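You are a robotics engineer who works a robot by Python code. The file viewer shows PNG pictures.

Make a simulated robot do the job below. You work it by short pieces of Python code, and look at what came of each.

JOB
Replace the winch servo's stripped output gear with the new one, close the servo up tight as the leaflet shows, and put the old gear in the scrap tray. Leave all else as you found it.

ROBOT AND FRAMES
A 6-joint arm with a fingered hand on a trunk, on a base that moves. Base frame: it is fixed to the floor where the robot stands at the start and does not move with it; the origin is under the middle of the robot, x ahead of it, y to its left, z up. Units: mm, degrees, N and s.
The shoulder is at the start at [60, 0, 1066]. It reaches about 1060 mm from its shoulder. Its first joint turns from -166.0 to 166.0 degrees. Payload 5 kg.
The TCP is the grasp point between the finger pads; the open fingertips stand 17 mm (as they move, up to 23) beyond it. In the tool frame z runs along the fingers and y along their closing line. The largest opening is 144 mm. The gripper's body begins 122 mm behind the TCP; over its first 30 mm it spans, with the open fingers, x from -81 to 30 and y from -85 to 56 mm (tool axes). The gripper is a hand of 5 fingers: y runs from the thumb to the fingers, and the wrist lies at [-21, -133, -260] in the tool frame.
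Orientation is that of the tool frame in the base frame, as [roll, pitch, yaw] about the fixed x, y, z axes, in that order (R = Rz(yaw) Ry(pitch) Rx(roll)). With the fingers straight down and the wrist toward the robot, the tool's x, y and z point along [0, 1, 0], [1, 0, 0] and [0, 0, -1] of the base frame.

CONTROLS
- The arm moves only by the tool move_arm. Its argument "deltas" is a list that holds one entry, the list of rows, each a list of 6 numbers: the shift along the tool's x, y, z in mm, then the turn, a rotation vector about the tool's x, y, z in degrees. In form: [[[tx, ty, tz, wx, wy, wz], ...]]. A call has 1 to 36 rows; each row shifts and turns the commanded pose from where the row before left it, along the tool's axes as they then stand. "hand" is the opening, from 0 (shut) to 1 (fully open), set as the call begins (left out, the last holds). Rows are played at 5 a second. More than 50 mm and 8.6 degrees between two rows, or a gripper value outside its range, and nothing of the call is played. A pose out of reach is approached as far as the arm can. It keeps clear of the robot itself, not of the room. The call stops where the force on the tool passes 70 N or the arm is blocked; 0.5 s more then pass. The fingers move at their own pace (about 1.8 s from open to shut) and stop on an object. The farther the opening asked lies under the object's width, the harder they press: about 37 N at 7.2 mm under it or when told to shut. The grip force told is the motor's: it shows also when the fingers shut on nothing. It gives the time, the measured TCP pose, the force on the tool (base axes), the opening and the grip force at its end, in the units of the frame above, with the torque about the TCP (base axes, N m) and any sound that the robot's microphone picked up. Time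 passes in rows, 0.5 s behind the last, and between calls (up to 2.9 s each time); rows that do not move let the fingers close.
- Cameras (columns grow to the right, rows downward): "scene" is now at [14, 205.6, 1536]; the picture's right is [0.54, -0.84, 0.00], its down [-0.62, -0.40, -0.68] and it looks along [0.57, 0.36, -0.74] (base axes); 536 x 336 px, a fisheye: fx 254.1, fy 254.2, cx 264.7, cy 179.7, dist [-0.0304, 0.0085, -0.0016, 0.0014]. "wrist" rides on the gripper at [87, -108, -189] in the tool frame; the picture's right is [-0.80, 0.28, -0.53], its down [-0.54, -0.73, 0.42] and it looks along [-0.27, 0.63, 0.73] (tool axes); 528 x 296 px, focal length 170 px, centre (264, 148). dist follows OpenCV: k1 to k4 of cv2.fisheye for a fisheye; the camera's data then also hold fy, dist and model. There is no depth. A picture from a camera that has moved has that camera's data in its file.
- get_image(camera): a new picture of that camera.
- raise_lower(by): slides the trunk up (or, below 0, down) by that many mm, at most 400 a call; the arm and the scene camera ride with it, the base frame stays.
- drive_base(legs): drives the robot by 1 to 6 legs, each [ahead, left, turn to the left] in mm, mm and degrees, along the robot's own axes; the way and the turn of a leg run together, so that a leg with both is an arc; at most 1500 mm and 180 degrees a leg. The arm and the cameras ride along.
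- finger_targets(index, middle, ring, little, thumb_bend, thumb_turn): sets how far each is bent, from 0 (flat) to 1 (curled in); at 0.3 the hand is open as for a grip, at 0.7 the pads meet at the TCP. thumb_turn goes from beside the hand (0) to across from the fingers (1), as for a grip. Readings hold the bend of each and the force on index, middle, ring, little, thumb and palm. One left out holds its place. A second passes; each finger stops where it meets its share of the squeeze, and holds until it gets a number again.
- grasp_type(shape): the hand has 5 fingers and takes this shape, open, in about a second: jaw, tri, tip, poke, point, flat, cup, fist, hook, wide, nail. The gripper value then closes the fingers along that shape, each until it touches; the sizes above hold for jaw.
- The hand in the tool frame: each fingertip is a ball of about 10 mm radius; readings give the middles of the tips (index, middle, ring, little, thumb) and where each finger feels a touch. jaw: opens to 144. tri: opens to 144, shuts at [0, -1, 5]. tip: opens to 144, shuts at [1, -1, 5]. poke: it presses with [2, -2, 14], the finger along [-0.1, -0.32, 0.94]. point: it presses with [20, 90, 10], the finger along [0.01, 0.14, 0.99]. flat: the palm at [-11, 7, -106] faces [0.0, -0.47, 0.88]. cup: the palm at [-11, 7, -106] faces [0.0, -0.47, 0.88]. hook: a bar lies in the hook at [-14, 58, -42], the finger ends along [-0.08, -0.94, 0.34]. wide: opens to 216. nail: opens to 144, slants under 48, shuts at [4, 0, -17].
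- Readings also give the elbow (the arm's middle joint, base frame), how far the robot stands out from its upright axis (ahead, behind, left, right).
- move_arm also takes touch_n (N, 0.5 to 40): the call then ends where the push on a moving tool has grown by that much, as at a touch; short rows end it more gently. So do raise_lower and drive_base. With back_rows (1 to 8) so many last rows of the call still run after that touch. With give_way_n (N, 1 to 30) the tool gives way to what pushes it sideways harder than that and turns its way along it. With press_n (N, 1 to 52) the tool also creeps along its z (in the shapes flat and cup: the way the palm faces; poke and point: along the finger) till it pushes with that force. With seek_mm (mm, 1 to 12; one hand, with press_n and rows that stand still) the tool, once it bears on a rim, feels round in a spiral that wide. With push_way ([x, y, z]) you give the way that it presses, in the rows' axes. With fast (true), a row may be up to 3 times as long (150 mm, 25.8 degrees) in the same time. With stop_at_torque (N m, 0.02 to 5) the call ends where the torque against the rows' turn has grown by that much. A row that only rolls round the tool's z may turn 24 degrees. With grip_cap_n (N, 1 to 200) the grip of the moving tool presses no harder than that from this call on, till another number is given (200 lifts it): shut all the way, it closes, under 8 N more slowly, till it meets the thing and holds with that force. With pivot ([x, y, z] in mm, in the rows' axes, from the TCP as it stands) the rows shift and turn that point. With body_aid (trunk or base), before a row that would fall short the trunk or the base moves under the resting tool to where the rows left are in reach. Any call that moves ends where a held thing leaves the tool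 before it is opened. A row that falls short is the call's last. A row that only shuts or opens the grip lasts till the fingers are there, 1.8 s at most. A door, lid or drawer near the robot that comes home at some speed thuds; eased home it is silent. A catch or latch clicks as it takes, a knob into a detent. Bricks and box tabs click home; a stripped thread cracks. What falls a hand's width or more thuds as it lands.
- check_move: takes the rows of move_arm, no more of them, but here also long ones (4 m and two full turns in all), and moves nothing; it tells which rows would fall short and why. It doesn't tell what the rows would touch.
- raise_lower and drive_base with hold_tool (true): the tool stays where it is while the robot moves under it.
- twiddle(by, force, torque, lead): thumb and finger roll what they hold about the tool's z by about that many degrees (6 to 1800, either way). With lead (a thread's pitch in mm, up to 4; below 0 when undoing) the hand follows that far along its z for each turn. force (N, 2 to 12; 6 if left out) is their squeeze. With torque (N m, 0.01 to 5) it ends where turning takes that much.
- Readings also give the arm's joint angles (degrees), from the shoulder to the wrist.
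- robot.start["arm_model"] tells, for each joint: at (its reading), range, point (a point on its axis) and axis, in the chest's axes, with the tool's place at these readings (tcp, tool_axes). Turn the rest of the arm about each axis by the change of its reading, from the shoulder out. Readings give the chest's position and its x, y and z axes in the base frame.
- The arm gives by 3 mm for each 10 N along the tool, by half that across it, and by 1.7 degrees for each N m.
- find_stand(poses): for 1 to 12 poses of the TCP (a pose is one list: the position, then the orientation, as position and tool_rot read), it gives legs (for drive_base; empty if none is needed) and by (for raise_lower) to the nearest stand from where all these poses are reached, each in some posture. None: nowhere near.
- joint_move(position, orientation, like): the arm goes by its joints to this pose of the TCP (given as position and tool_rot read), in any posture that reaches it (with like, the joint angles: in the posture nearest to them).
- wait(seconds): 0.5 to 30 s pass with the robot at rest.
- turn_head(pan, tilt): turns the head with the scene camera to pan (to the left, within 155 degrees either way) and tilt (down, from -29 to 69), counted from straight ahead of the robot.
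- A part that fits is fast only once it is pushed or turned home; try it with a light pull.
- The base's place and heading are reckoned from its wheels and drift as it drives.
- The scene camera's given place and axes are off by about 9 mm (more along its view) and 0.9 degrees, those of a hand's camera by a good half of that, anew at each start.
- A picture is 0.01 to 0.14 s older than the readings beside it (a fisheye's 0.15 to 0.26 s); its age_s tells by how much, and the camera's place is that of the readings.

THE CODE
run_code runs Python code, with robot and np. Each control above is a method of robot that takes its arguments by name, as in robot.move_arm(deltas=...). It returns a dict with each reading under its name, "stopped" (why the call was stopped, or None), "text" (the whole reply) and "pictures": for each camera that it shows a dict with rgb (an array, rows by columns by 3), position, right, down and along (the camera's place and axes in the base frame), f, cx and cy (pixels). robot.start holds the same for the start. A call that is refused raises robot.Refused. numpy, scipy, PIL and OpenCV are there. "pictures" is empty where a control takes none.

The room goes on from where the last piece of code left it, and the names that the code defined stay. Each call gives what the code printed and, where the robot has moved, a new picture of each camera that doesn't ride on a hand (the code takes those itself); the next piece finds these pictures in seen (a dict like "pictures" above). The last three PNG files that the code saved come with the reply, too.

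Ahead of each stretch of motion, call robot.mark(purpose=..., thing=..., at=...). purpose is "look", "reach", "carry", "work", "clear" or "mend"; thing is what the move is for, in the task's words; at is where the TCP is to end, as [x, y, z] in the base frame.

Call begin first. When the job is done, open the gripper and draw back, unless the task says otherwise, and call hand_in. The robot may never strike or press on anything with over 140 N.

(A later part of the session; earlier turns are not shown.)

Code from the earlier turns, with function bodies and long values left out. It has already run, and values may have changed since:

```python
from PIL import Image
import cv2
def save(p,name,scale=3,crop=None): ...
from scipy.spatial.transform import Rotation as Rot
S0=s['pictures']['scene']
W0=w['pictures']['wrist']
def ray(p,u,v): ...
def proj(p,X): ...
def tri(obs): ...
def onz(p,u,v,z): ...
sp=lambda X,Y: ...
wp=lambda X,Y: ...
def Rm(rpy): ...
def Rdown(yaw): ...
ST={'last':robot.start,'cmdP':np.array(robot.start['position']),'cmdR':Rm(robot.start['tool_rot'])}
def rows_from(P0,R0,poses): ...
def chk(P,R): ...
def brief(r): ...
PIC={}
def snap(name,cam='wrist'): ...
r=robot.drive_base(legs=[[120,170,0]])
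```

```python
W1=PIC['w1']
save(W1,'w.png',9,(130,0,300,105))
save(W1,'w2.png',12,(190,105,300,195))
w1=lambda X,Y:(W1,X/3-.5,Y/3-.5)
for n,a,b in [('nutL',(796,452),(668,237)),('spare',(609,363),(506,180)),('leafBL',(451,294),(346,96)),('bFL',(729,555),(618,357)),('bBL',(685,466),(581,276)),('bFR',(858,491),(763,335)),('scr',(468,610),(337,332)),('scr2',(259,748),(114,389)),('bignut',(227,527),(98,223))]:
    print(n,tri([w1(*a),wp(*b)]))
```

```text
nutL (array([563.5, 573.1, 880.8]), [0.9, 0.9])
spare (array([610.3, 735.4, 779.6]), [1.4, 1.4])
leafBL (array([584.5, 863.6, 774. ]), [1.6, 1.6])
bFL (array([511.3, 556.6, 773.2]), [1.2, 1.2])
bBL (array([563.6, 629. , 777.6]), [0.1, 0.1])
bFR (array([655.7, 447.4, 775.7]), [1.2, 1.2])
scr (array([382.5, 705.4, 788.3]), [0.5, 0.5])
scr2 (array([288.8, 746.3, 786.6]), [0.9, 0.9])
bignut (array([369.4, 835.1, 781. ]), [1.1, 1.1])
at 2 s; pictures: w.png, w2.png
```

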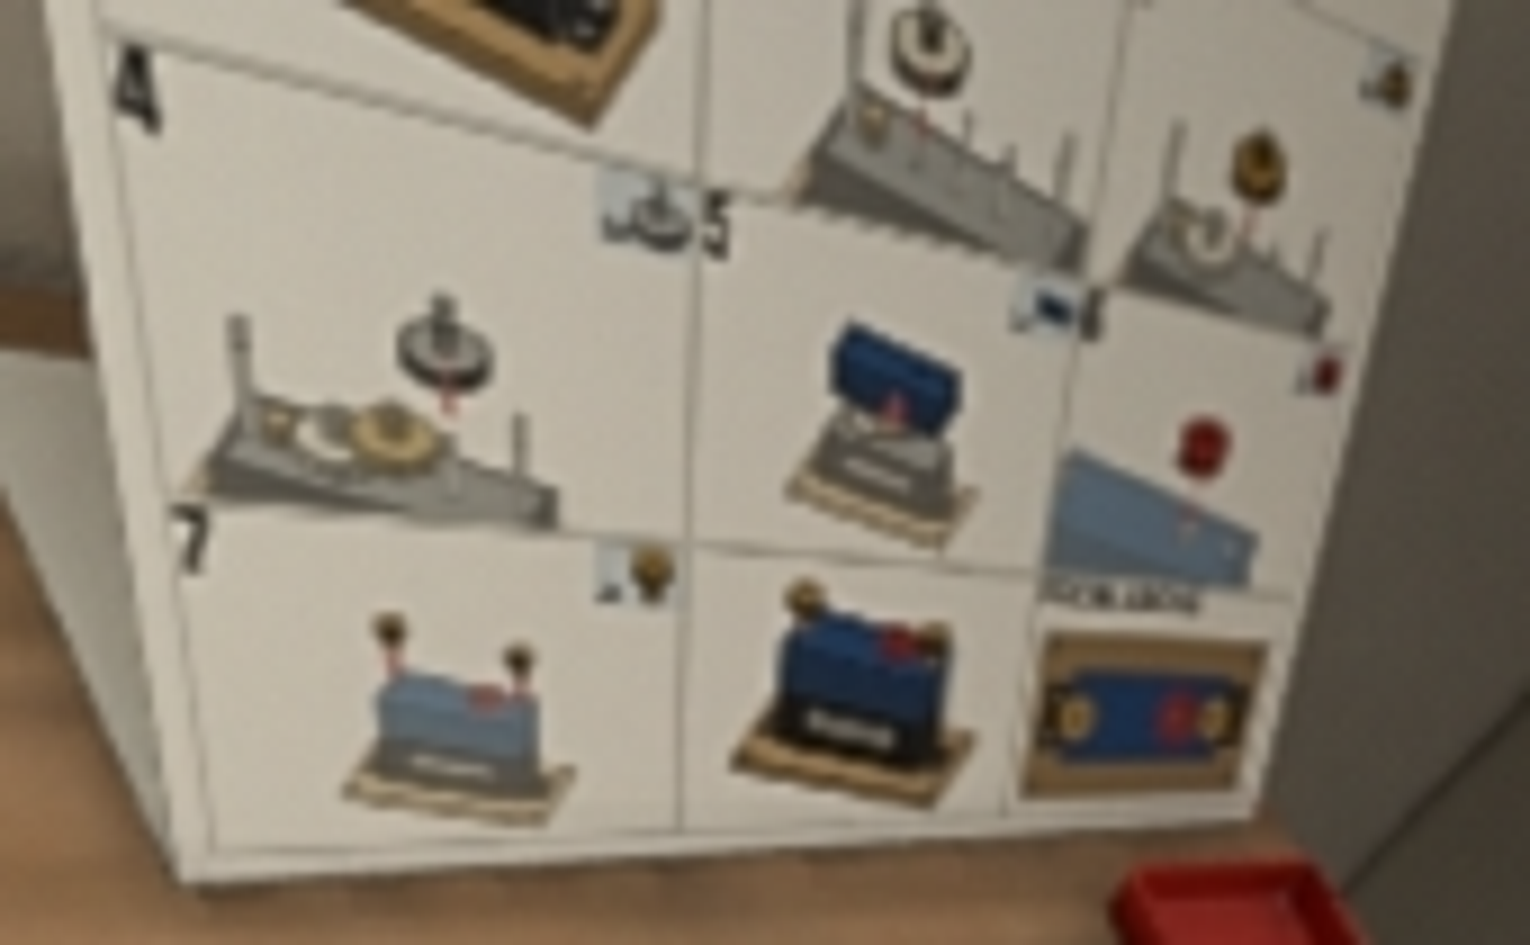

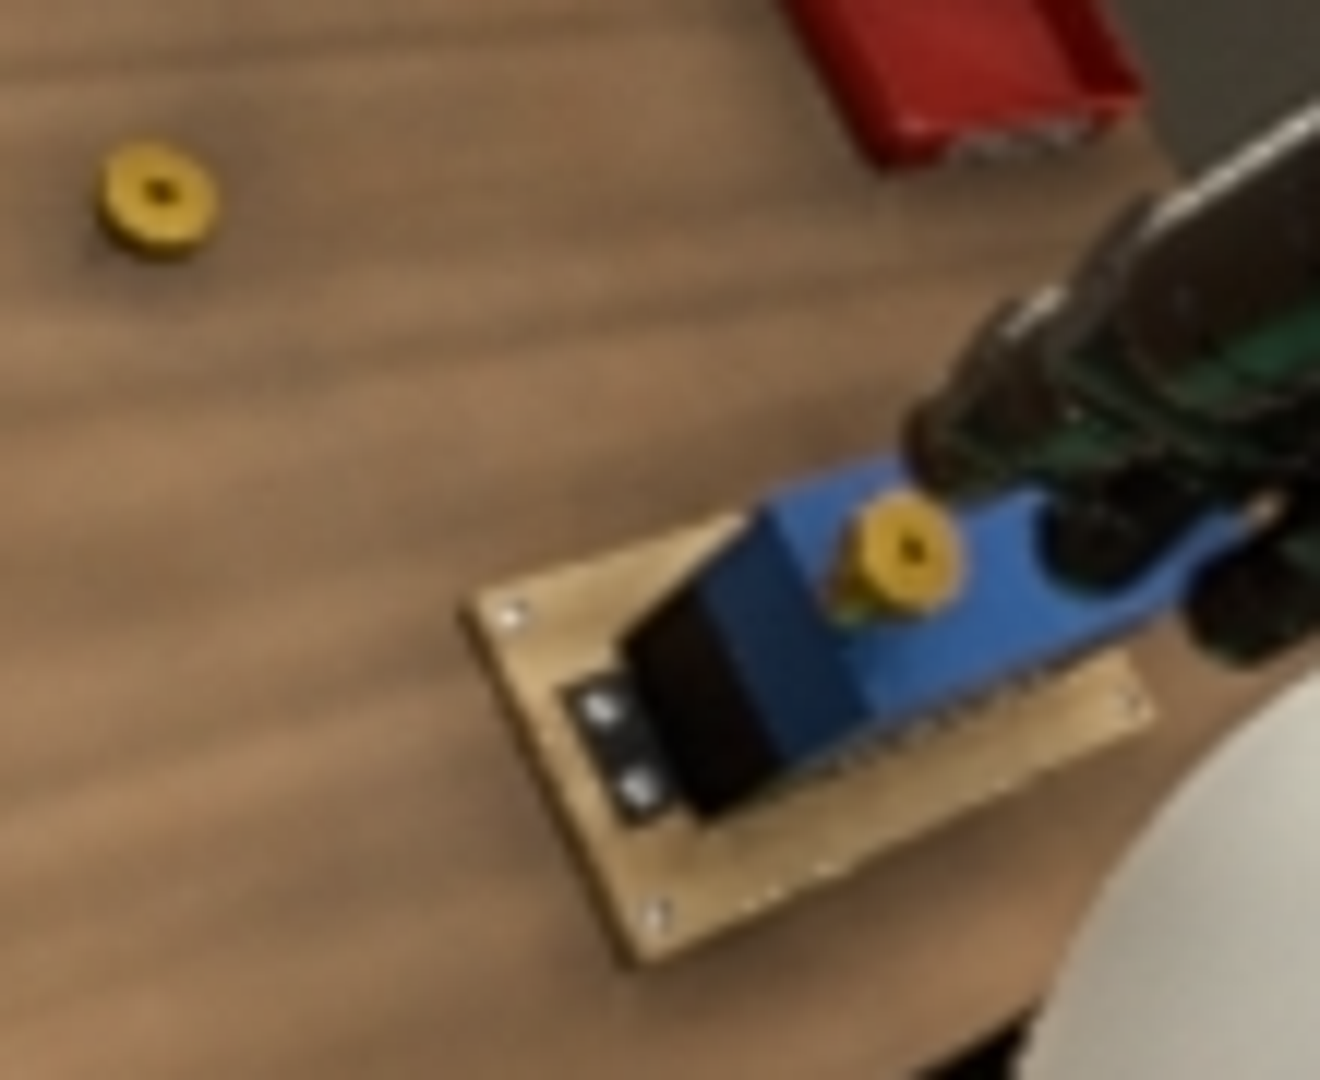

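```python
def sync(r=None):
    r=r or ST['last']; ST['cmdP']=np.array(r['position'],float); ST['cmdR']=Rm(r['tool_rot'])
def path(wps,v=36,w=7.0,ease=True,blend=25):
    # smooth path through waypoints [(P,R)], from the commanded pose
    pts=[(ST['cmdP'],ST['cmdR'])]+[(np.array(P,float),R) for P,R in wps]
    L=[max(np.linalg.norm(b[0]-a[0])/v,np.degrees(Rot.from_matrix(a[1].T@b[1]).magnitude())/w,1e-6) for a,b in zip(pts,pts[1:])]
    T=np.concatenate([[0],np.cumsum(L)]); tot=T[-1]
    def at(t):
        t=min(max(t,0),tot); i=min(np.searchsorted(T,t,side='right')-1,len(L)-1); f=(t-T[i])/L[i]; a,b=pts[i],pts[i+1]
        return a[0]+f*(b[0]-a[0]), a[1]@Rot.from_rotvec(f*Rot.from_matrix(a[1].T@b[1]).as_rotvec()).as_matrix()
    n=int(np.ceil(tot+(1.5 if ease and tot>1 else 0)))
    n=max(n,1)
    wts=np.ones(n)
    if ease and n>=3: wts[0]=.5; wts[-1]=.3
    if ease and n>=5: wts[-2]=.7
    ts=np.cumsum(wts)/wts.sum()*tot
    out=[]
    for t in ts:
        P,R=at(t); h=min(blend/v,t,tot-t)
        if h>1e-6: P=np.mean([at(t+k*h)[0] for k in np.linspace(-1,1,7)],0)
        out.append((P,R))
    return out
def play(poses,quiet=False,**kw):
    rows=rows_from(ST['cmdP'],ST['cmdR'],poses)
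    r=robot.move_arm(deltas=[rows],**kw); ST['last']=r
    if r['stopped'] or 'press_n' in kw or 'give_way_n' in kw: sync(r)
    else: ST['cmdP'],ST['cmdR']=np.array(poses[-1][0],float),poses[-1][1]
    if not quiet: brief(r); print('   cmd',ST['cmdP'].round(1),'tips',r['fingertips'][0],r['fingertips'][4])
    return r
def go(wps,v=36,w=7.0,blend=25,**kw): return play(path(wps,v,w,blend=blend),**kw)
sync()
robot.mark(purpose='reach',thing='left thumb nut',at=[545,585,965])
r=robot.grasp_type(shape='tip'); ST['last']=r; print(r['fingertips'],r['position'])
r=go([((535,590,970),Rdown(142))],hand=0.6)
print(r['text'])
save(snap('w2'),'w.png',3); snap('s2','scene');
```

```text
[[0.3, 81.2, 3.9], [-12.4, -5.3, -64.9], [-36.3, -10.2, -72.0], [-52.4, -12.8, -80.7], [0.3, -83.2, 2.5]] [422.7, 596.6, 987.3]
{'stopped': None, 'time_s': 5.9, 'position': [535.1, 588.9, 970.3], 'tool_rot': [-179.8, -0.5, 142.0], 'wrist_force': [0.7, 0.3, 0.0], 'moment': [0.0, 0.02, 0.0], 'finger_gap': 87.6, 'grip_force': 0.0, 'finger forces': [0.1, 0.1, 0.0, 0.1, 0.0, 0.0]}
   ["joints allow a turn about the tool's z of: [0.0, 0.0]"]
   cmd [535. 590. 970.] tips [-0.4, 54.4, 5.8] [0.0, -55.2, 3.4]
time_s: 5.9
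position: [535.1, 588.9, 970.3]
tool_rot: [-179.8, -0.5, 142.0]
wrist_force: [0.7, 0.3, 0.0]
moment: [0.0, 0.02, 0.0]
finger_gap: 87.6
grip_force: 0.0
shape: tip
bend: [0.45, 0.93, 0.95, 0.96, 0.46, 1.0]
finger forces: [0.1, 0.1, 0.0, 0.1, 0.0, 0.0]
fingertips: [[-0.4, 54.4, 5.8], [-13.1, -5.3, -66.3], [-35.9, -10.4, -79.3], [-51.9, -11.0, -88.2], [0.0, -55.2, 3.4]]
joint angles: [-45.1, 1.4, 0.0, 121.1, 6.1, 24.6, -22.9]
elbow: [214.5, 208.0, 1418.1]
joints allow a turn about the tool's z of: [0.0, 0.0]
trunk travel left (down, up): [-475.0, 115.0]
robot x, y, heading: [116.2, 174.9, -0.1]
stands out: [507.0, 319.0, 486.0, 319.0]
chest position: [119.3, 176.3, 1065.9]
chest axes: [[1.0, 0.0024, -0.0004], [-0.0024, 1.0, -0.0013], [0.0004, 0.0013, 1.0]]
head pan, tilt: [32.8, 47.5]
at 6 s; pictures: scene, w.png
```

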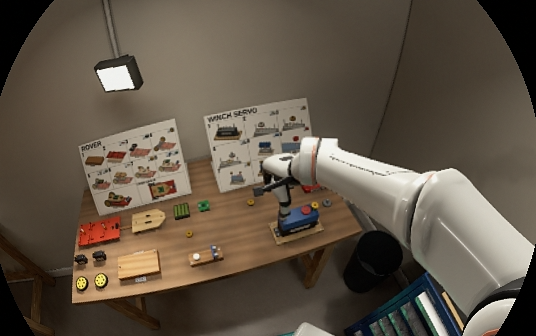

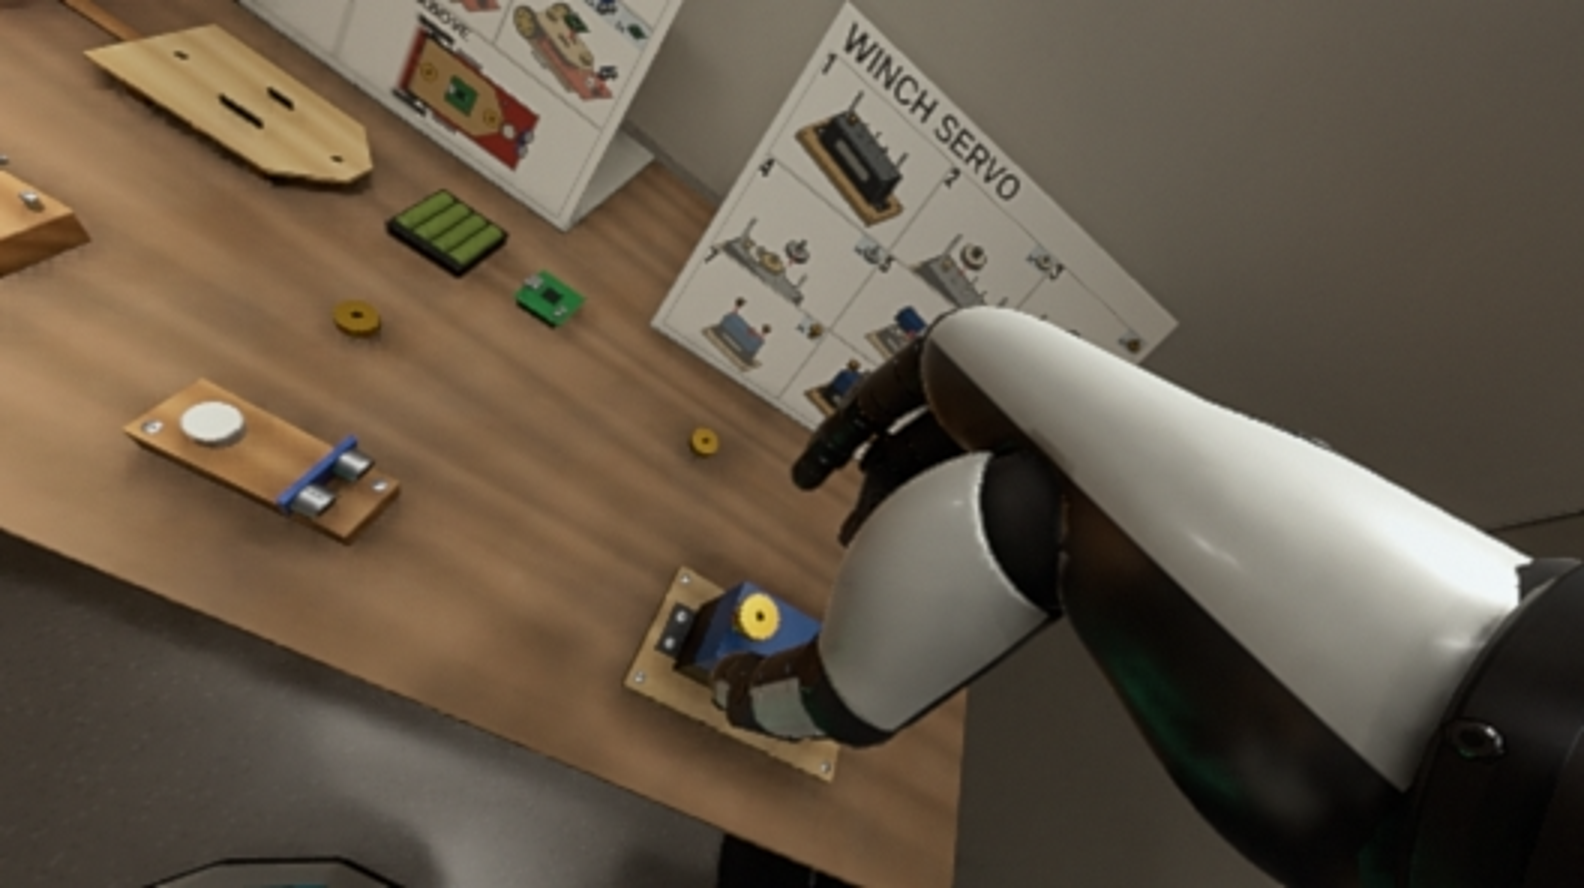

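```python
from scipy.optimize import least_squares
AM=robot.start['arm_model']
def fk(q,chest=None):
    R=np.eye(3);t=np.zeros(3); pts=[]
    for i in range(7):
        a=np.array(AM['axis'][i]); p=np.array(AM['point'][i]); pts.append(R@p+t)
        if np.linalg.norm(a)<.5: continue
        Ri=Rot.from_rotvec(a/np.linalg.norm(a)*np.radians(q[i]-AM['at'][i])).as_matrix()
        t=t+R@(p-Ri@p); R=R@Ri
    return R@np.array(AM['tcp'])+t, R@np.array(AM['tool_axes']).T,pts
def ik(P,R,chest,q0):
    def f(x):
        q=np.insert(x,2,0); p,r,_=fk(q); return np.r_[p+chest-P,200*Rot.from_matrix(r.T@R).as_rotvec()]
    o=least_squares(f,np.delete(q0,2)); return np.insert(o.x,2,0).round(0),round(o.cost,1)
q0=np.array(ST['last']['joint angles']); ch=np.array(ST['last']['chest position'])
print(fk(q0)[0]+ch)
for dz in (0,-120,-200,-280):
    print(dz)
    for n,P in [('over',(563,573,970)),('nutL',(563,573,870)),('nutR',(655,503,870)),('grey',(750,495,775)),('tray',(850,600,790)),('left',(470,640,770)),('back',(680,680,770))]:
        print('  ',n,ik(np.array(P),Rdown(142),ch+[0,0,dz],q0))
W2=PIC['w2']
print(proj(W2,np.array(W2['tcp'])+np.array([[-0.4,54.4,5.8],[0,-55.2,3.4],[0,0,0]])@Rm(W2['rot']).T))
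save(W2,'w.png',12,(195,130,305,270))
save(PIC['s2'],'s.png',12,(240,170,350,255))
```

```text
[535.82456877 587.86995038 971.75081091]
0
   over (array([-41.,   3.,   0., 120.,  11.,  25., -31.]), np.float64(0.0))
   nutL (array([-41.,  13.,   0., 124.,  41.,  11., -55.]), np.float64(0.0))
   nutR (array([-27.,  17.,   0., 118.,  49.,  21., -79.]), np.float64(0.0))
   grey (array([-22.,  38.,   0., 102.,  62.,  22., -97.]), np.float64(0.0))
   tray (array([-27.,  55.,   0.,  68.,  26.,  32., -59.]), np.float64(0.0))
   left (array([-57.,  25.,   0., 127.,  23., -10., -14.]), np.float64(0.0))
   back (array([-42.,  43.,   0.,  93.,  37.,  11., -51.]), np.float64(0.0))
-120
   over (array([-41.,  -3.,   0., 109.,  -1.,  45., -28.]), np.float64(0.0))
   nutL (array([-41.,   1.,   0., 118.,   8.,  29., -30.]), np.float64(0.0))
   nutR (array([-27.,   7.,   0., 112.,  21.,  35., -56.]), np.float64(0.0))
   grey (array([-22.,  26.,   0., 100.,  34.,  31., -72.]), np.float64(0.0))
   tray (array([-27.,  46.,   0.,  65.,  14.,  43., -52.]), np.float64(0.0))
   left (array([-57.,   9.,   0., 126., -22.,  11.,  21.]), np.float64(0.0))
   back (array([-42.,  32.,   0.,  92.,  12.,  24., -31.]), np.float64(0.0))
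-200
   over (array([-41.,  -4.,   0.,  99.,  -7.,  58., -29.]), np.float64(0.0))
   nutL (array([-41.,  -3.,   0., 111.,   0.,  42., -28.]), np.float64(0.0))
   nutR (array([-27.,   3.,   0., 105.,  11.,  47., -50.]), np.float64(0.0))
   grey (array([-22.,  20.,   0.,  96.,  22.,  40., -63.]), np.float64(0.0))
   tray (array([-27.,  43.,   0.,  59.,   7.,  53., -50.]), np.float64(0.0))
   left (array([-57.,   1.,   0., 121., -15.,  24.,   6.]), np.float64(0.0))
   back (array([-42.,  27.,   0.,  88.,   4.,  34., -28.]), np.float64(0.0))
-280
   over (array([-41.,  -3.,   0.,  86., -13.,  71., -32.]), np.float64(0.0))
   nutL (array([-41.,  -4.,   0., 101.,  -6.,  55., -29.]), np.float64(0.0))
   nutR (array([-27.,   2.,   0.,  95.,   3.,  59., -49.]), np.float64(0.0))
   grey (array([-22.,  17.,   0.,  90.,  13.,  51., -58.]), np.float64(0.0))
   tray (array([-27.,  42.,   0.,  49.,   0.,  65., -49.]), np.float64(0.0))
   left (array([-57.,  -4.,   0., 115., -15.,  37.,  -1.]), np.float64(0.0))
   back (array([-42.,  23.,   0.,  81.,  -2.,  46., -28.]), np.float64(0.0))
[[272.65684581 156.01373882]
 [249.54639959 226.58750872]
 [264.65016268 184.69726923]]
at 6 s; pictures: w.png, s.png
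```

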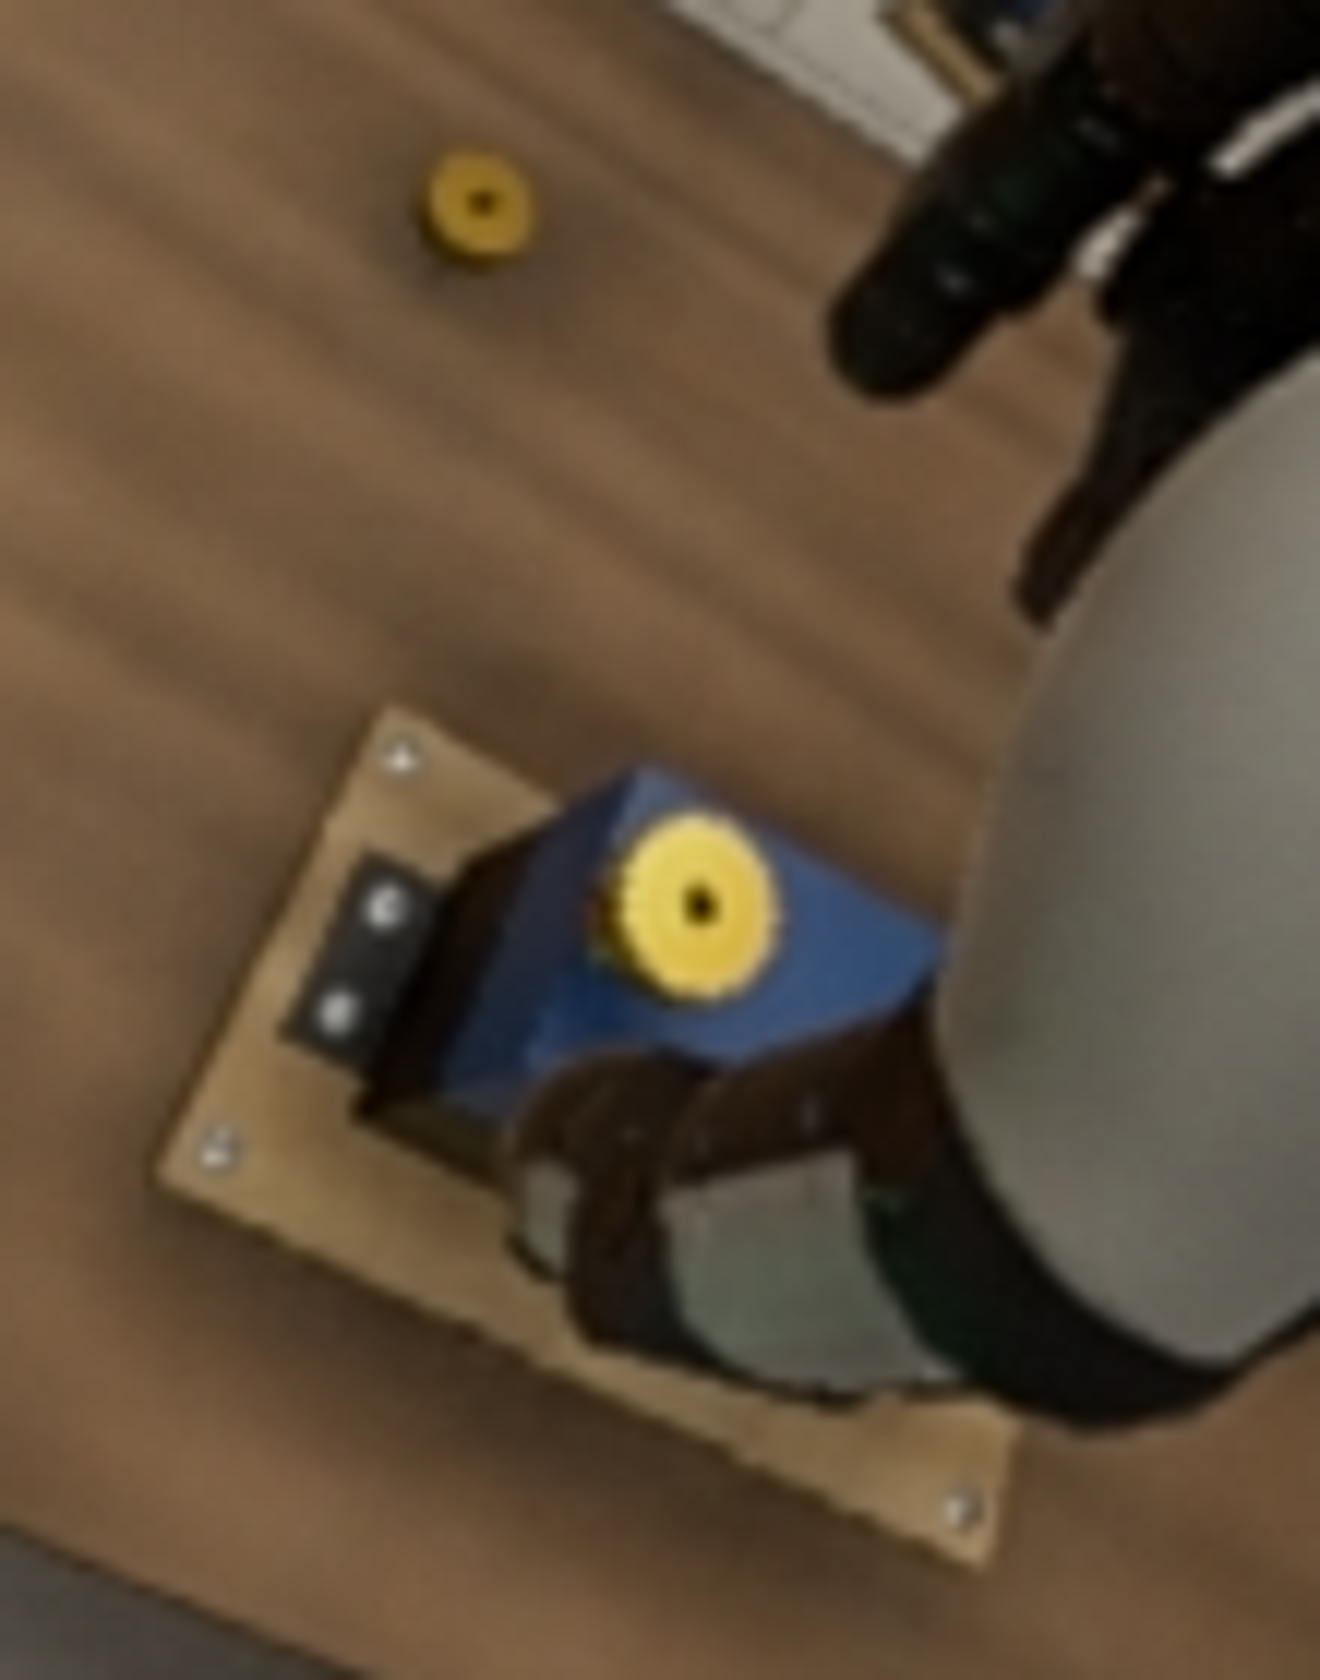

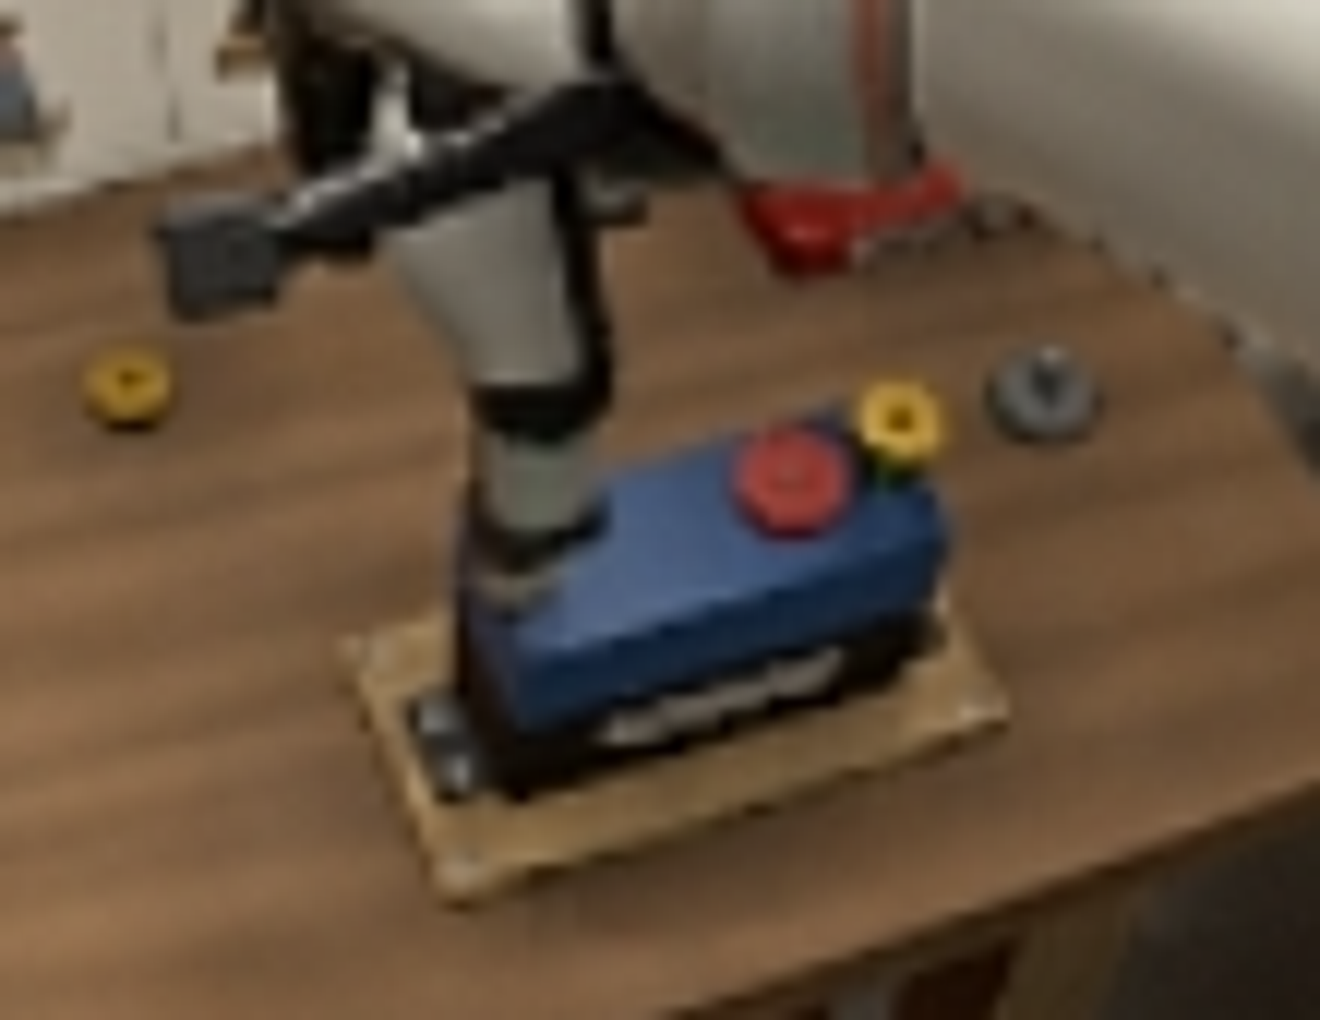

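```python
r=robot.raise_lower(by=-220,hold_tool=True); brief(r); print(r['joint angles'],r['chest position'])
snap('w3'); snap('s3','scene')
def blob(p,u,v,kind,rad=2.2):
    g=p['rgb'].astype(float); g=g[...,2] if kind=='b' else g.mean(2)
    g=cv2.resize(g,None,fx=8,fy=8,interpolation=cv2.INTER_CUBIC)
    if kind=='d': g=-g
    for it in range(4):
        cx,cy=(u+.5)*8-.5,(v+.5)*8-.5; R=int(rad*8); x0,y0=int(round(cx))-R,int(round(cy))-R
        pa=g[y0:y0+2*R+1,x0:x0+2*R+1]; yy,xx=np.mgrid[y0:y0+2*R+1,x0:x0+2*R+1]
        m=np.hypot(xx-cx,yy-cy)<=R; th=.5*(np.percentile(pa[m],25)+pa[m].max()); wt=np.clip(pa-th,0,None)*m
        u,v=((wt*xx).sum()/wt.sum()+.5)/8-.5,((wt*yy).sum()/wt.sum()+.5)/8-.5
    return float(u),float(v)
PIC['w0']=dict(W0,tcp=robot.start['position'],rot=robot.start['tool_rot']); PIC['s0']=S0
OBS={}
def add(pic,name,X,Y,kind=None,sc=3,org=(0,0),sig=None):
    u,v=org[0]+X/sc-.5,org[1]+Y/sc-.5
    if kind: u,v=blob(PIC[pic],u,v,kind)
    OBS[(pic,name)]=(u,v,sig or (.3 if kind else .5))
for n,X,Y,k in [('nutL',669,237,'d'),('spare',507,178,'d'),('big',99,223,'d'),('sc1',337,332,'b'),('sc2',114,389,'b'),('bsFL',623,346,'b'),('bsBL',592,281,'b'),('fl1',613,302,'b'),('fl2',621,319,'b'),('nutR',768,240,'d'),('horn',738,247,None),('leafBL',346,96,None),('chip',229,112,None),('disc',157,354,None)]: add('w0',n,X,Y,k)
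for n,X,Y,k in [('nutL',798,452,'d'),('spare',610,363,'d'),('big',227,527,'d'),('sc1',468,610,'b'),('sc2',259,748,'b'),('bsFL',734,544,'b'),('bsBL',698,468,'b'),('bsFR',853,491,'b'),('fl1',720,492,'b'),('fl2',730,512,'b'),('leafBL',451,294,None),('chip',342,346,None),('disc',303,698,None)]: add('w1',n,X,Y,k)
for n,X,Y,k in [('nutL',760,616,'d'),('spare',705,440,'d'),('big',357,315,'d'),('sc1',380,486,'b'),('sc2',152,427,'b'),('bsFL',639,678,'b'),('bsBL',685,579,'b'),('bsFR',825,767,'b'),('fl1',681,616,'b'),('fl2',669,643,'b'),('leafBL',651,324,None),('chip',551,296,None),('disc',212,422,None)]: add('w2',n,X,Y,k)
save(PIC['w3'],'w.png',3)
save(PIC['s3'],'s.png',6,(140,140,400,310))
```

```text
{'stopped': None, 'time_s': 9.8, 'position': [534.9, 588.8, 970.8], 'tool_rot': [-179.8, -0.5, 142.0], 'wrist_force': [0.7, 0.2, -0.2], 'moment': [0.02, 0.04, -0.02], 'finger_gap': 87.6, 'grip_force': 0.1, 'finger forces': [0.1, 0.0, 0.0, 0.0, 0.0, 0.1]}
[-45.1, -5.7, 0.0, 97.2, -10.8, 60.8, -25.0] [119.6, 174.9, 847.6]
at 10 s; pictures: scene, w.png, s.png
```

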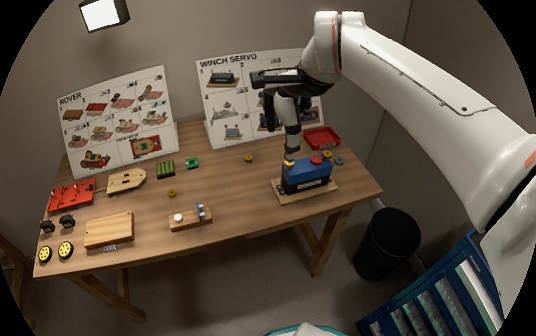

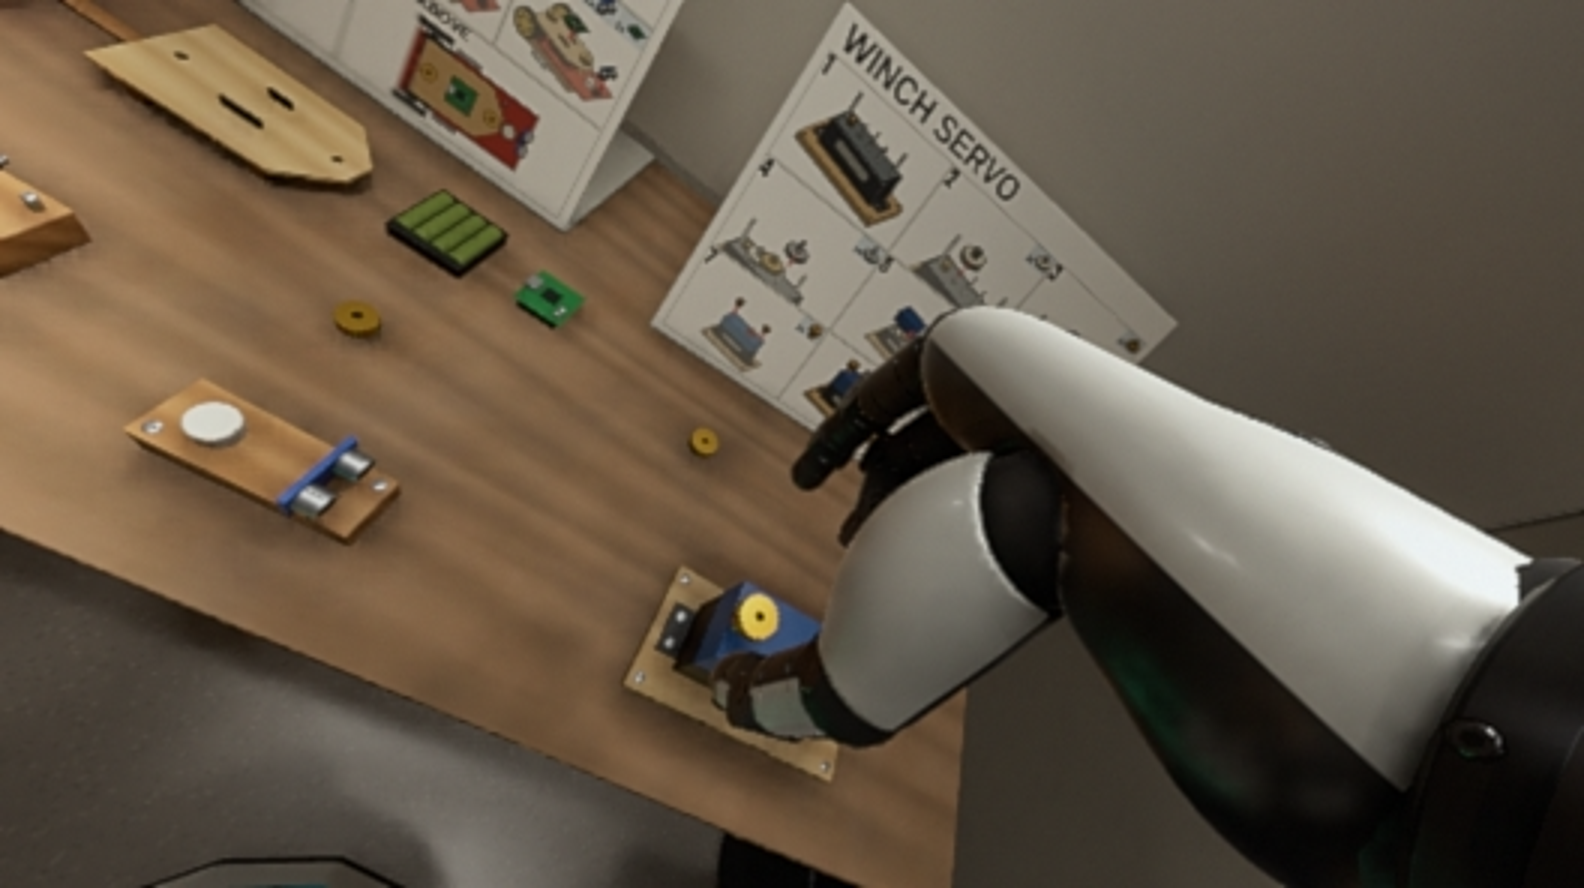

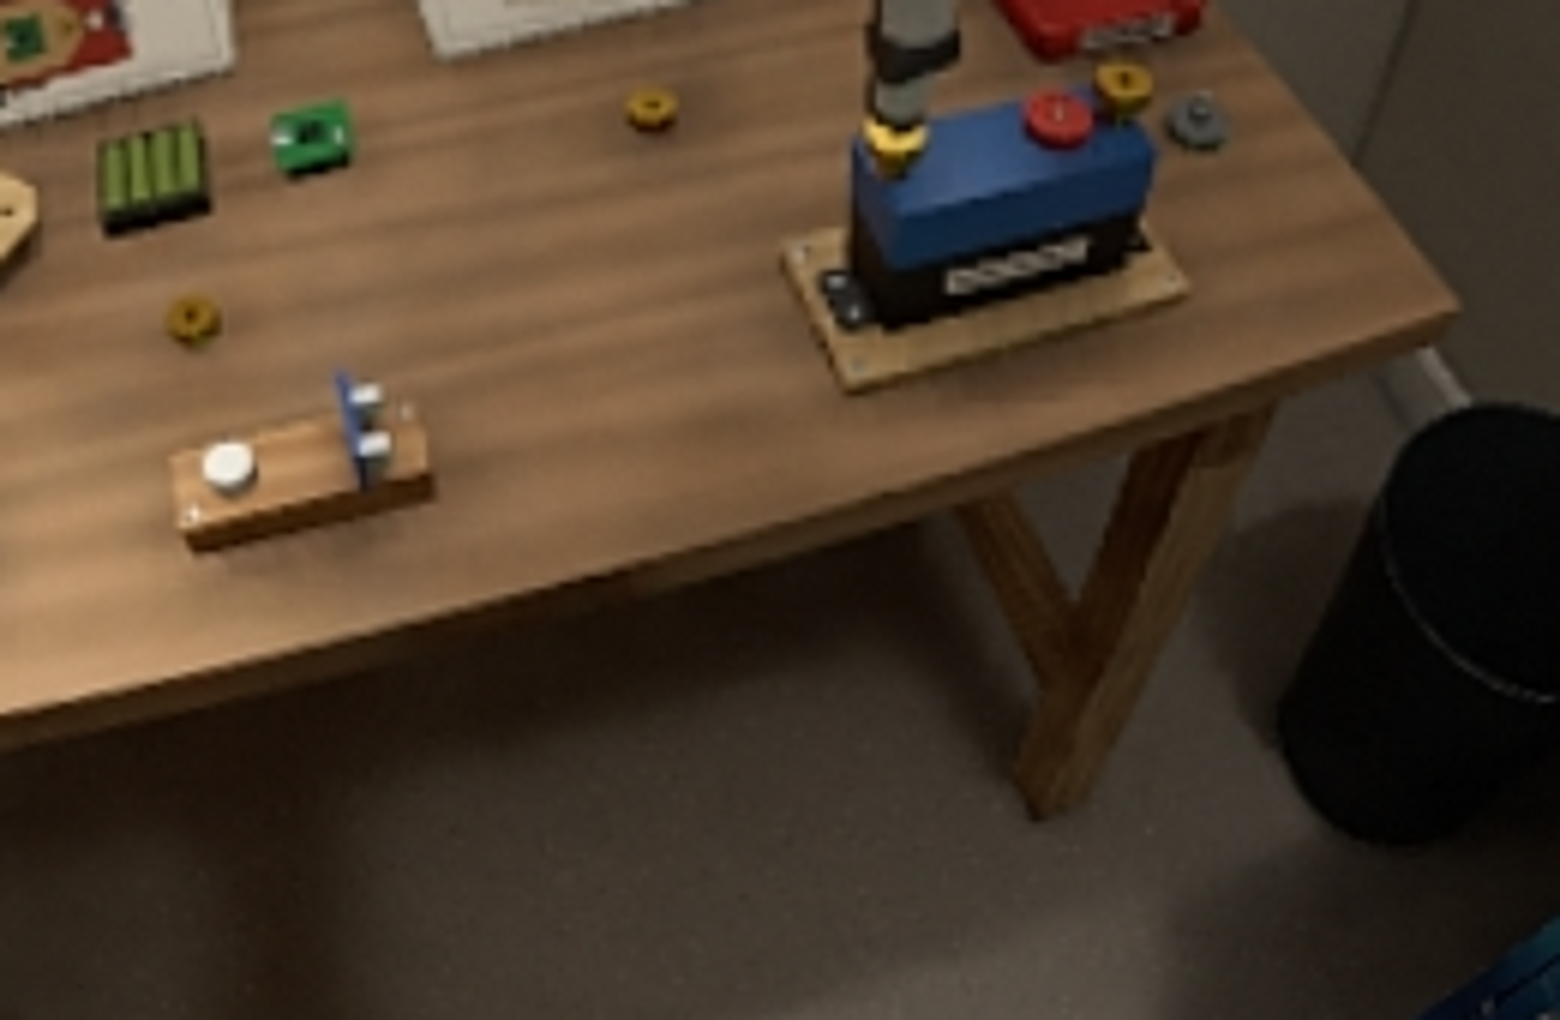

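```python
for n,X,Y,k in [('spare',653,104,'d'),('big',193,316,'d'),('sc1',406,410,'b'),('sc2',193,515,'b'),('bsFL',857,366,None),('bsBL',801,251,'b'),('bsFR',1168,281,None),('fl1',838,285,'b'),('fl2',853,312,'b'),('leafBL',438,57,None),('chip',309,130,None),('disc',229,463,None),('nutR',1124,79,'d'),('horn',1059,112,None),('newtop',1203,103,None)]: add('s3',n,X,Y,k,6,(140,140))
for n,X,Y,k in [('spare',129,379,'d'),('bsFL',462,868,None),('bsBL',380,655,None),('bsFR',970,705,None),('fl1',437,716,'b'),('fl2',456,770,'b'),('nutR',899,417,'d'),('horn',793,474,None),('newtop',1049,362,None)]: add('s2',n,X,Y,k,12,(240,170))
for n,X,Y,k in [('nutL',659,903,'d'),('nutR',912,845,'d'),('horn',839,882,None),('spare',431,866,None),('leafBL',203,810,None)]: add('s0',n,X,Y,k,9,(185,70))
TIPOBS=[('w2',[-0.4,54.4,5.8],(268.9,157.7))]
def corr(p,c,d=None):
    q=dict(p); A=np.stack([p['right'],p['down'],p['along']],1); U,_,Vt=np.linalg.svd(A); A=U@Vt
    pos=np.array(p['position'])+A@c[:3]; A=A@Rot.from_rotvec(np.radians(c[3:6])).as_matrix()
    if d is not None:
        Rd=Rot.from_rotvec(np.radians(d[3:6])).as_matrix(); pos=pos+d[:3]; A=Rd@A
    q.update(position=pos,right=A[:,0],down=A[:,1],along=A[:,2]); return q
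PT={}; CAL={'w':np.zeros(6),'s':np.zeros(6)}; PD={}; KNOWN=[]
def cam(n): return corr(PIC[n],CAL[n[0]],PD.get(n))
def BA(show=True,tipsig=1.0):
    pics=sorted({k[0] for k in OBS}); names=sorted({k[1] for k in OBS if sum(1 for j in OBS if j[1]==k[1])>1})
    for n in names:
        if n not in PT: PT[n]=tri([(cam(k[0]),*OBS[k][:2]) for k in OBS if k[1]==n])[0]
    x0=np.r_[CAL['w'],CAL['s'],np.zeros(3),np.zeros(6*len(pics)),np.concatenate([PT[n] for n in names])]
    idx={p:[n for n in names if (p,n) in OBS] for p in pics}; ob={p:np.array([OBS[(p,n)] for n in idx[p]]) for p in pics}
    def unp(x):
        c={'w':x[:6],'s':x[6:12]}; dr=x[12:15]; pd={}
        for i,p in enumerate(pics):
            d=x[15+6*i:21+6*i].copy()
            if p in('w0','s0'):
                d[:3]+=np.r_[dr[:2],0]+np.cross([0,0,np.radians(dr[2])],PIC[p]['position']); d[5]+=dr[2]
            pd[p]=d
        return c,dr,pd,dict(zip(names,x[15+6*len(pics):].reshape(-1,3)))
    def f(x):
        c,dr,pd,P=unp(x); res=[c['w']/[3.5,3.5,3.5,.35,.35,.35],c['s']/[6,6,9,.6,.6,.6],dr/[5,5,.4],(x[15:15+6*len(pics)].reshape(-1,6)/[.3,.3,.3,.06,.06,.06]).ravel()]
        for p in pics:
            if idx[p]: res.append(((proj(corr(PIC[p],c[p[0]],pd[p]),[P[n] for n in idx[p]])-ob[p][:,:2])/ob[p][:,2:]).ravel())
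        for p,t,uv in TIPOBS:
            res.append((proj(corr(PIC[p],c[p[0]]),np.array(PIC[p]['tcp'])+Rm(PIC[p]['rot'])@t)[0]-uv)/tipsig)
        for n,ax,val,sg in KNOWN: res.append([(P[n]@np.array(ax)-val)/sg])
        return np.concatenate(res)
    o=least_squares(f,x0,loss='soft_l1',f_scale=1.5); c,dr,pd,P=unp(o.x); CAL.update(c); PD.update(pd); PT.update(P)
    C=np.linalg.inv(o.jac.T@o.jac); sd=np.sqrt(np.diag(C))
    if show:
        print('cost',round(o.cost,1),'n',len(o.fun),'w',c['w'].round(2),sd[:6].round(2),'s',c['s'].round(2),'drift',dr.round(2))
        for i,n in enumerate(names): print(n,P[n].round(1),sd[15+6*len(pics)+3*i:][:3].round(1))
        for (p,n),v in OBS.items():
            if n in P:
                e=proj(cam(p),P[n])[0]-v[:2]
                if np.hypot(*e)>.8: print('  res',p,n,e.round(1))
        for p,t,uv in TIPOBS: print('tip',p,(proj(cam(p),np.array(PIC[p]['tcp'])+Rm(PIC[p]['rot'])@t)[0]-uv).round(1))
BA(tipsig=100); BA()
```

```text
cost 32.2 n 191 w [ 2.34 -0.17 -0.04 -0.12  0.04  0.14] [2.24 2.11 2.78 0.21 0.21 0.25] s [ 5.47  2.19  7.59  0.71  0.53 -0.33] drift [2.8  1.62 0.02]
big [370.  830.5 787.6] [1.4 1.6 4.6]
bsBL [565.4 615.9 781.8] [1.7 1.3 4.8]
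bsFL [517.4 556.9 784.7] [1.5 1.5 4.7]
bsFR [642.5 457.9 784.4] [2.8 2.4 5.2]
chip [495.7 871.6 785.6] [1.9 2.4 5.1]
disc [314.  740.8 804.7] [1.6 1.3 4.5]
fl1 [552.9 589.  789.7] [1.6 1.4 4.6]
fl2 [541.7 573.4 788.6] [1.5 1.4 4.6]
horn [621.2 522.1 877.2] [4.  2.2 5.3]
leafBL [582.5 858.3 780.6] [2.7 2.7 5.5]
newtop [770.3 489.3 790.2] [11.   3.5 11.1]
nutL [560.7 570.3 887.5] [1.6 1.5 4.2]
nutR [647.2 502.7 887.6] [3.3 2.2 4.6]
sc1 [382.6 702.3 794.4] [1.1 1.  4.4]
sc2 [291.1 742.9 793.5] [1.7 1.4 4.4]
spare [606.6 730.6 789.2] [2.  1.4 4.8]
  res s0 nutR [-0.5  2.9]
tip w2 [ 2.2 -1.9]
cost 33.4 n 191 w [ 4.85 -2.27 -2.5  -0.08  0.01  0.09] [1.67 1.61 2.37 0.21 0.21 0.24] s [ 5.68 -0.98  5.88  0.73  0.5  -0.37] drift [3.23 1.96 0.02]
big [370.4 830.1 792.6] [1.4 1.5 3.4]
bsBL [565.5 616.2 786.7] [1.7 1.1 3.7]
bsFL [517.7 557.3 789.7] [1.5 1.3 3.6]
bsFR [642.7 458.7 789.2] [2.8 2.1 4.3]
chip [495.7 871.3 790.6] [1.9 2.4 4.1]
disc [314.6 740.6 809.5] [1.5 1.3 3.3]
fl1 [553.1 589.4 794.7] [1.6 1.2 3.5]
fl2 [541.9 573.8 793.5] [1.5 1.2 3.5]
horn [621.4 522.8 881.9] [4.  2.  4.4]
leafBL [582.3 858.1 785.6] [2.7 2.7 4.5]
newtop [770.5 490.2 795. ] [11.   3.2 10.7]
nutL [560.9 570.8 892.3] [1.6 1.3 3. ]
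nutR [647.4 503.4 892.2] [3.3 1.9 3.7]
sc1 [383.  702.2 799.3] [1.1 1.  3.3]
sc2 [291.7 742.6 798.4] [1.6 1.4 3.3]
spare [606.5 730.7 794.1] [2.  1.4 3.7]
  res s0 nutR [-0.5  2.9]
tip w2 [ 0.6 -0.6]
at 10 s; pictures: none, as the robot has not moved
```

```python
YAW=141.7
RD=Rdown(YAW)
robot.mark(purpose='reach',thing='left thumb nut',at=[561,571,892])
r=go([((561,571,945),RD),((561,571,918),RD)],v=25,hand=0.33)
snap('w4'); snap('s4','scene')
from PIL import ImageDraw
def view(n,crop,sc,marks=None,fn='w.png',lines=None,gam=1.0):
    p=cam(n); a=PIC[n]['rgb']
    if gam!=1: a=(255*(a/255.)**gam).astype(np.uint8)
    im=Image.fromarray(a).crop(crop); im=im.resize((im.width*sc,im.height*sc),Image.BICUBIC); d=ImageDraw.Draw(im)
    T=lambda X:(proj(p,X)+.5-crop[:2])*sc
    for k,X in (marks or {}).items():
        x,y=T(X)[0]; d.line([x-5,y,x+5,y],fill=(0,255,0)); d.line([x,y-5,x,y+5],fill=(0,255,0)); d.text((x+6,y),k,fill=(0,255,255))
    for L in (lines or []): d.line([tuple(q) for q in T(L)],fill=(255,0,255))
    im.save(fn)
def tips(r=None):
    r=r or ST['last']; t=np.array(r['position'])+np.array(r['fingertips'])@Rm(r['tool_rot']).T; return {'idx':t[0],'th':t[4]}
def circ(C,r,n=48): a=np.linspace(0,2*np.pi,n); return np.array(C)+np.c_[r*np.cos(a),r*np.sin(a),0*a]
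def track(pic,names,kinds):
    for n in names:
        u,v=proj(cam(pic),PT[n])[0]; u2,v2=blob(PIC[pic],u,v,kinds[n]); print(n,round(u2-u,2),round(v2-v,2),end=' | '); OBS[(pic,n)]=(u2,v2,.3)
    print()
KIND=dict(nutL='d',nutR='d',spare='d',big='d',sc1='b',sc2='b',bsFL='b',bsBL='b',bsFR='b',fl1='b',fl2='b')
view('w4',(190,120,310,250),11,{**PT,**tips()},lines=[circ(PT['nutL'],13)])
view('s4',(255,130,355,215),12,{**PT,**tips()},fn='s.png')
```

```text
{'stopped': None, 'time_s': 11.2, 'position': [560.4, 570.3, 918.5], 'tool_rot': [179.9, -0.4, 141.6], 'wrist_force': [-1.1, -0.5, 0.1], 'moment': [0.02, 0.01, 0.0], 'finger_gap': 47.3, 'grip_force': 0.0, 'finger forces': [0.0, 0.1, 0.0, 0.0, 0.0, 0.0]}
   ["joints allow a turn about the tool's z of: [130.0, -100.0]"]
   cmd [561. 571. 918.] tips [1.1, 33.2, 5.7] [0.1, -34.2, 3.7]
at 11 s; pictures: scene, w.png, s.png
```

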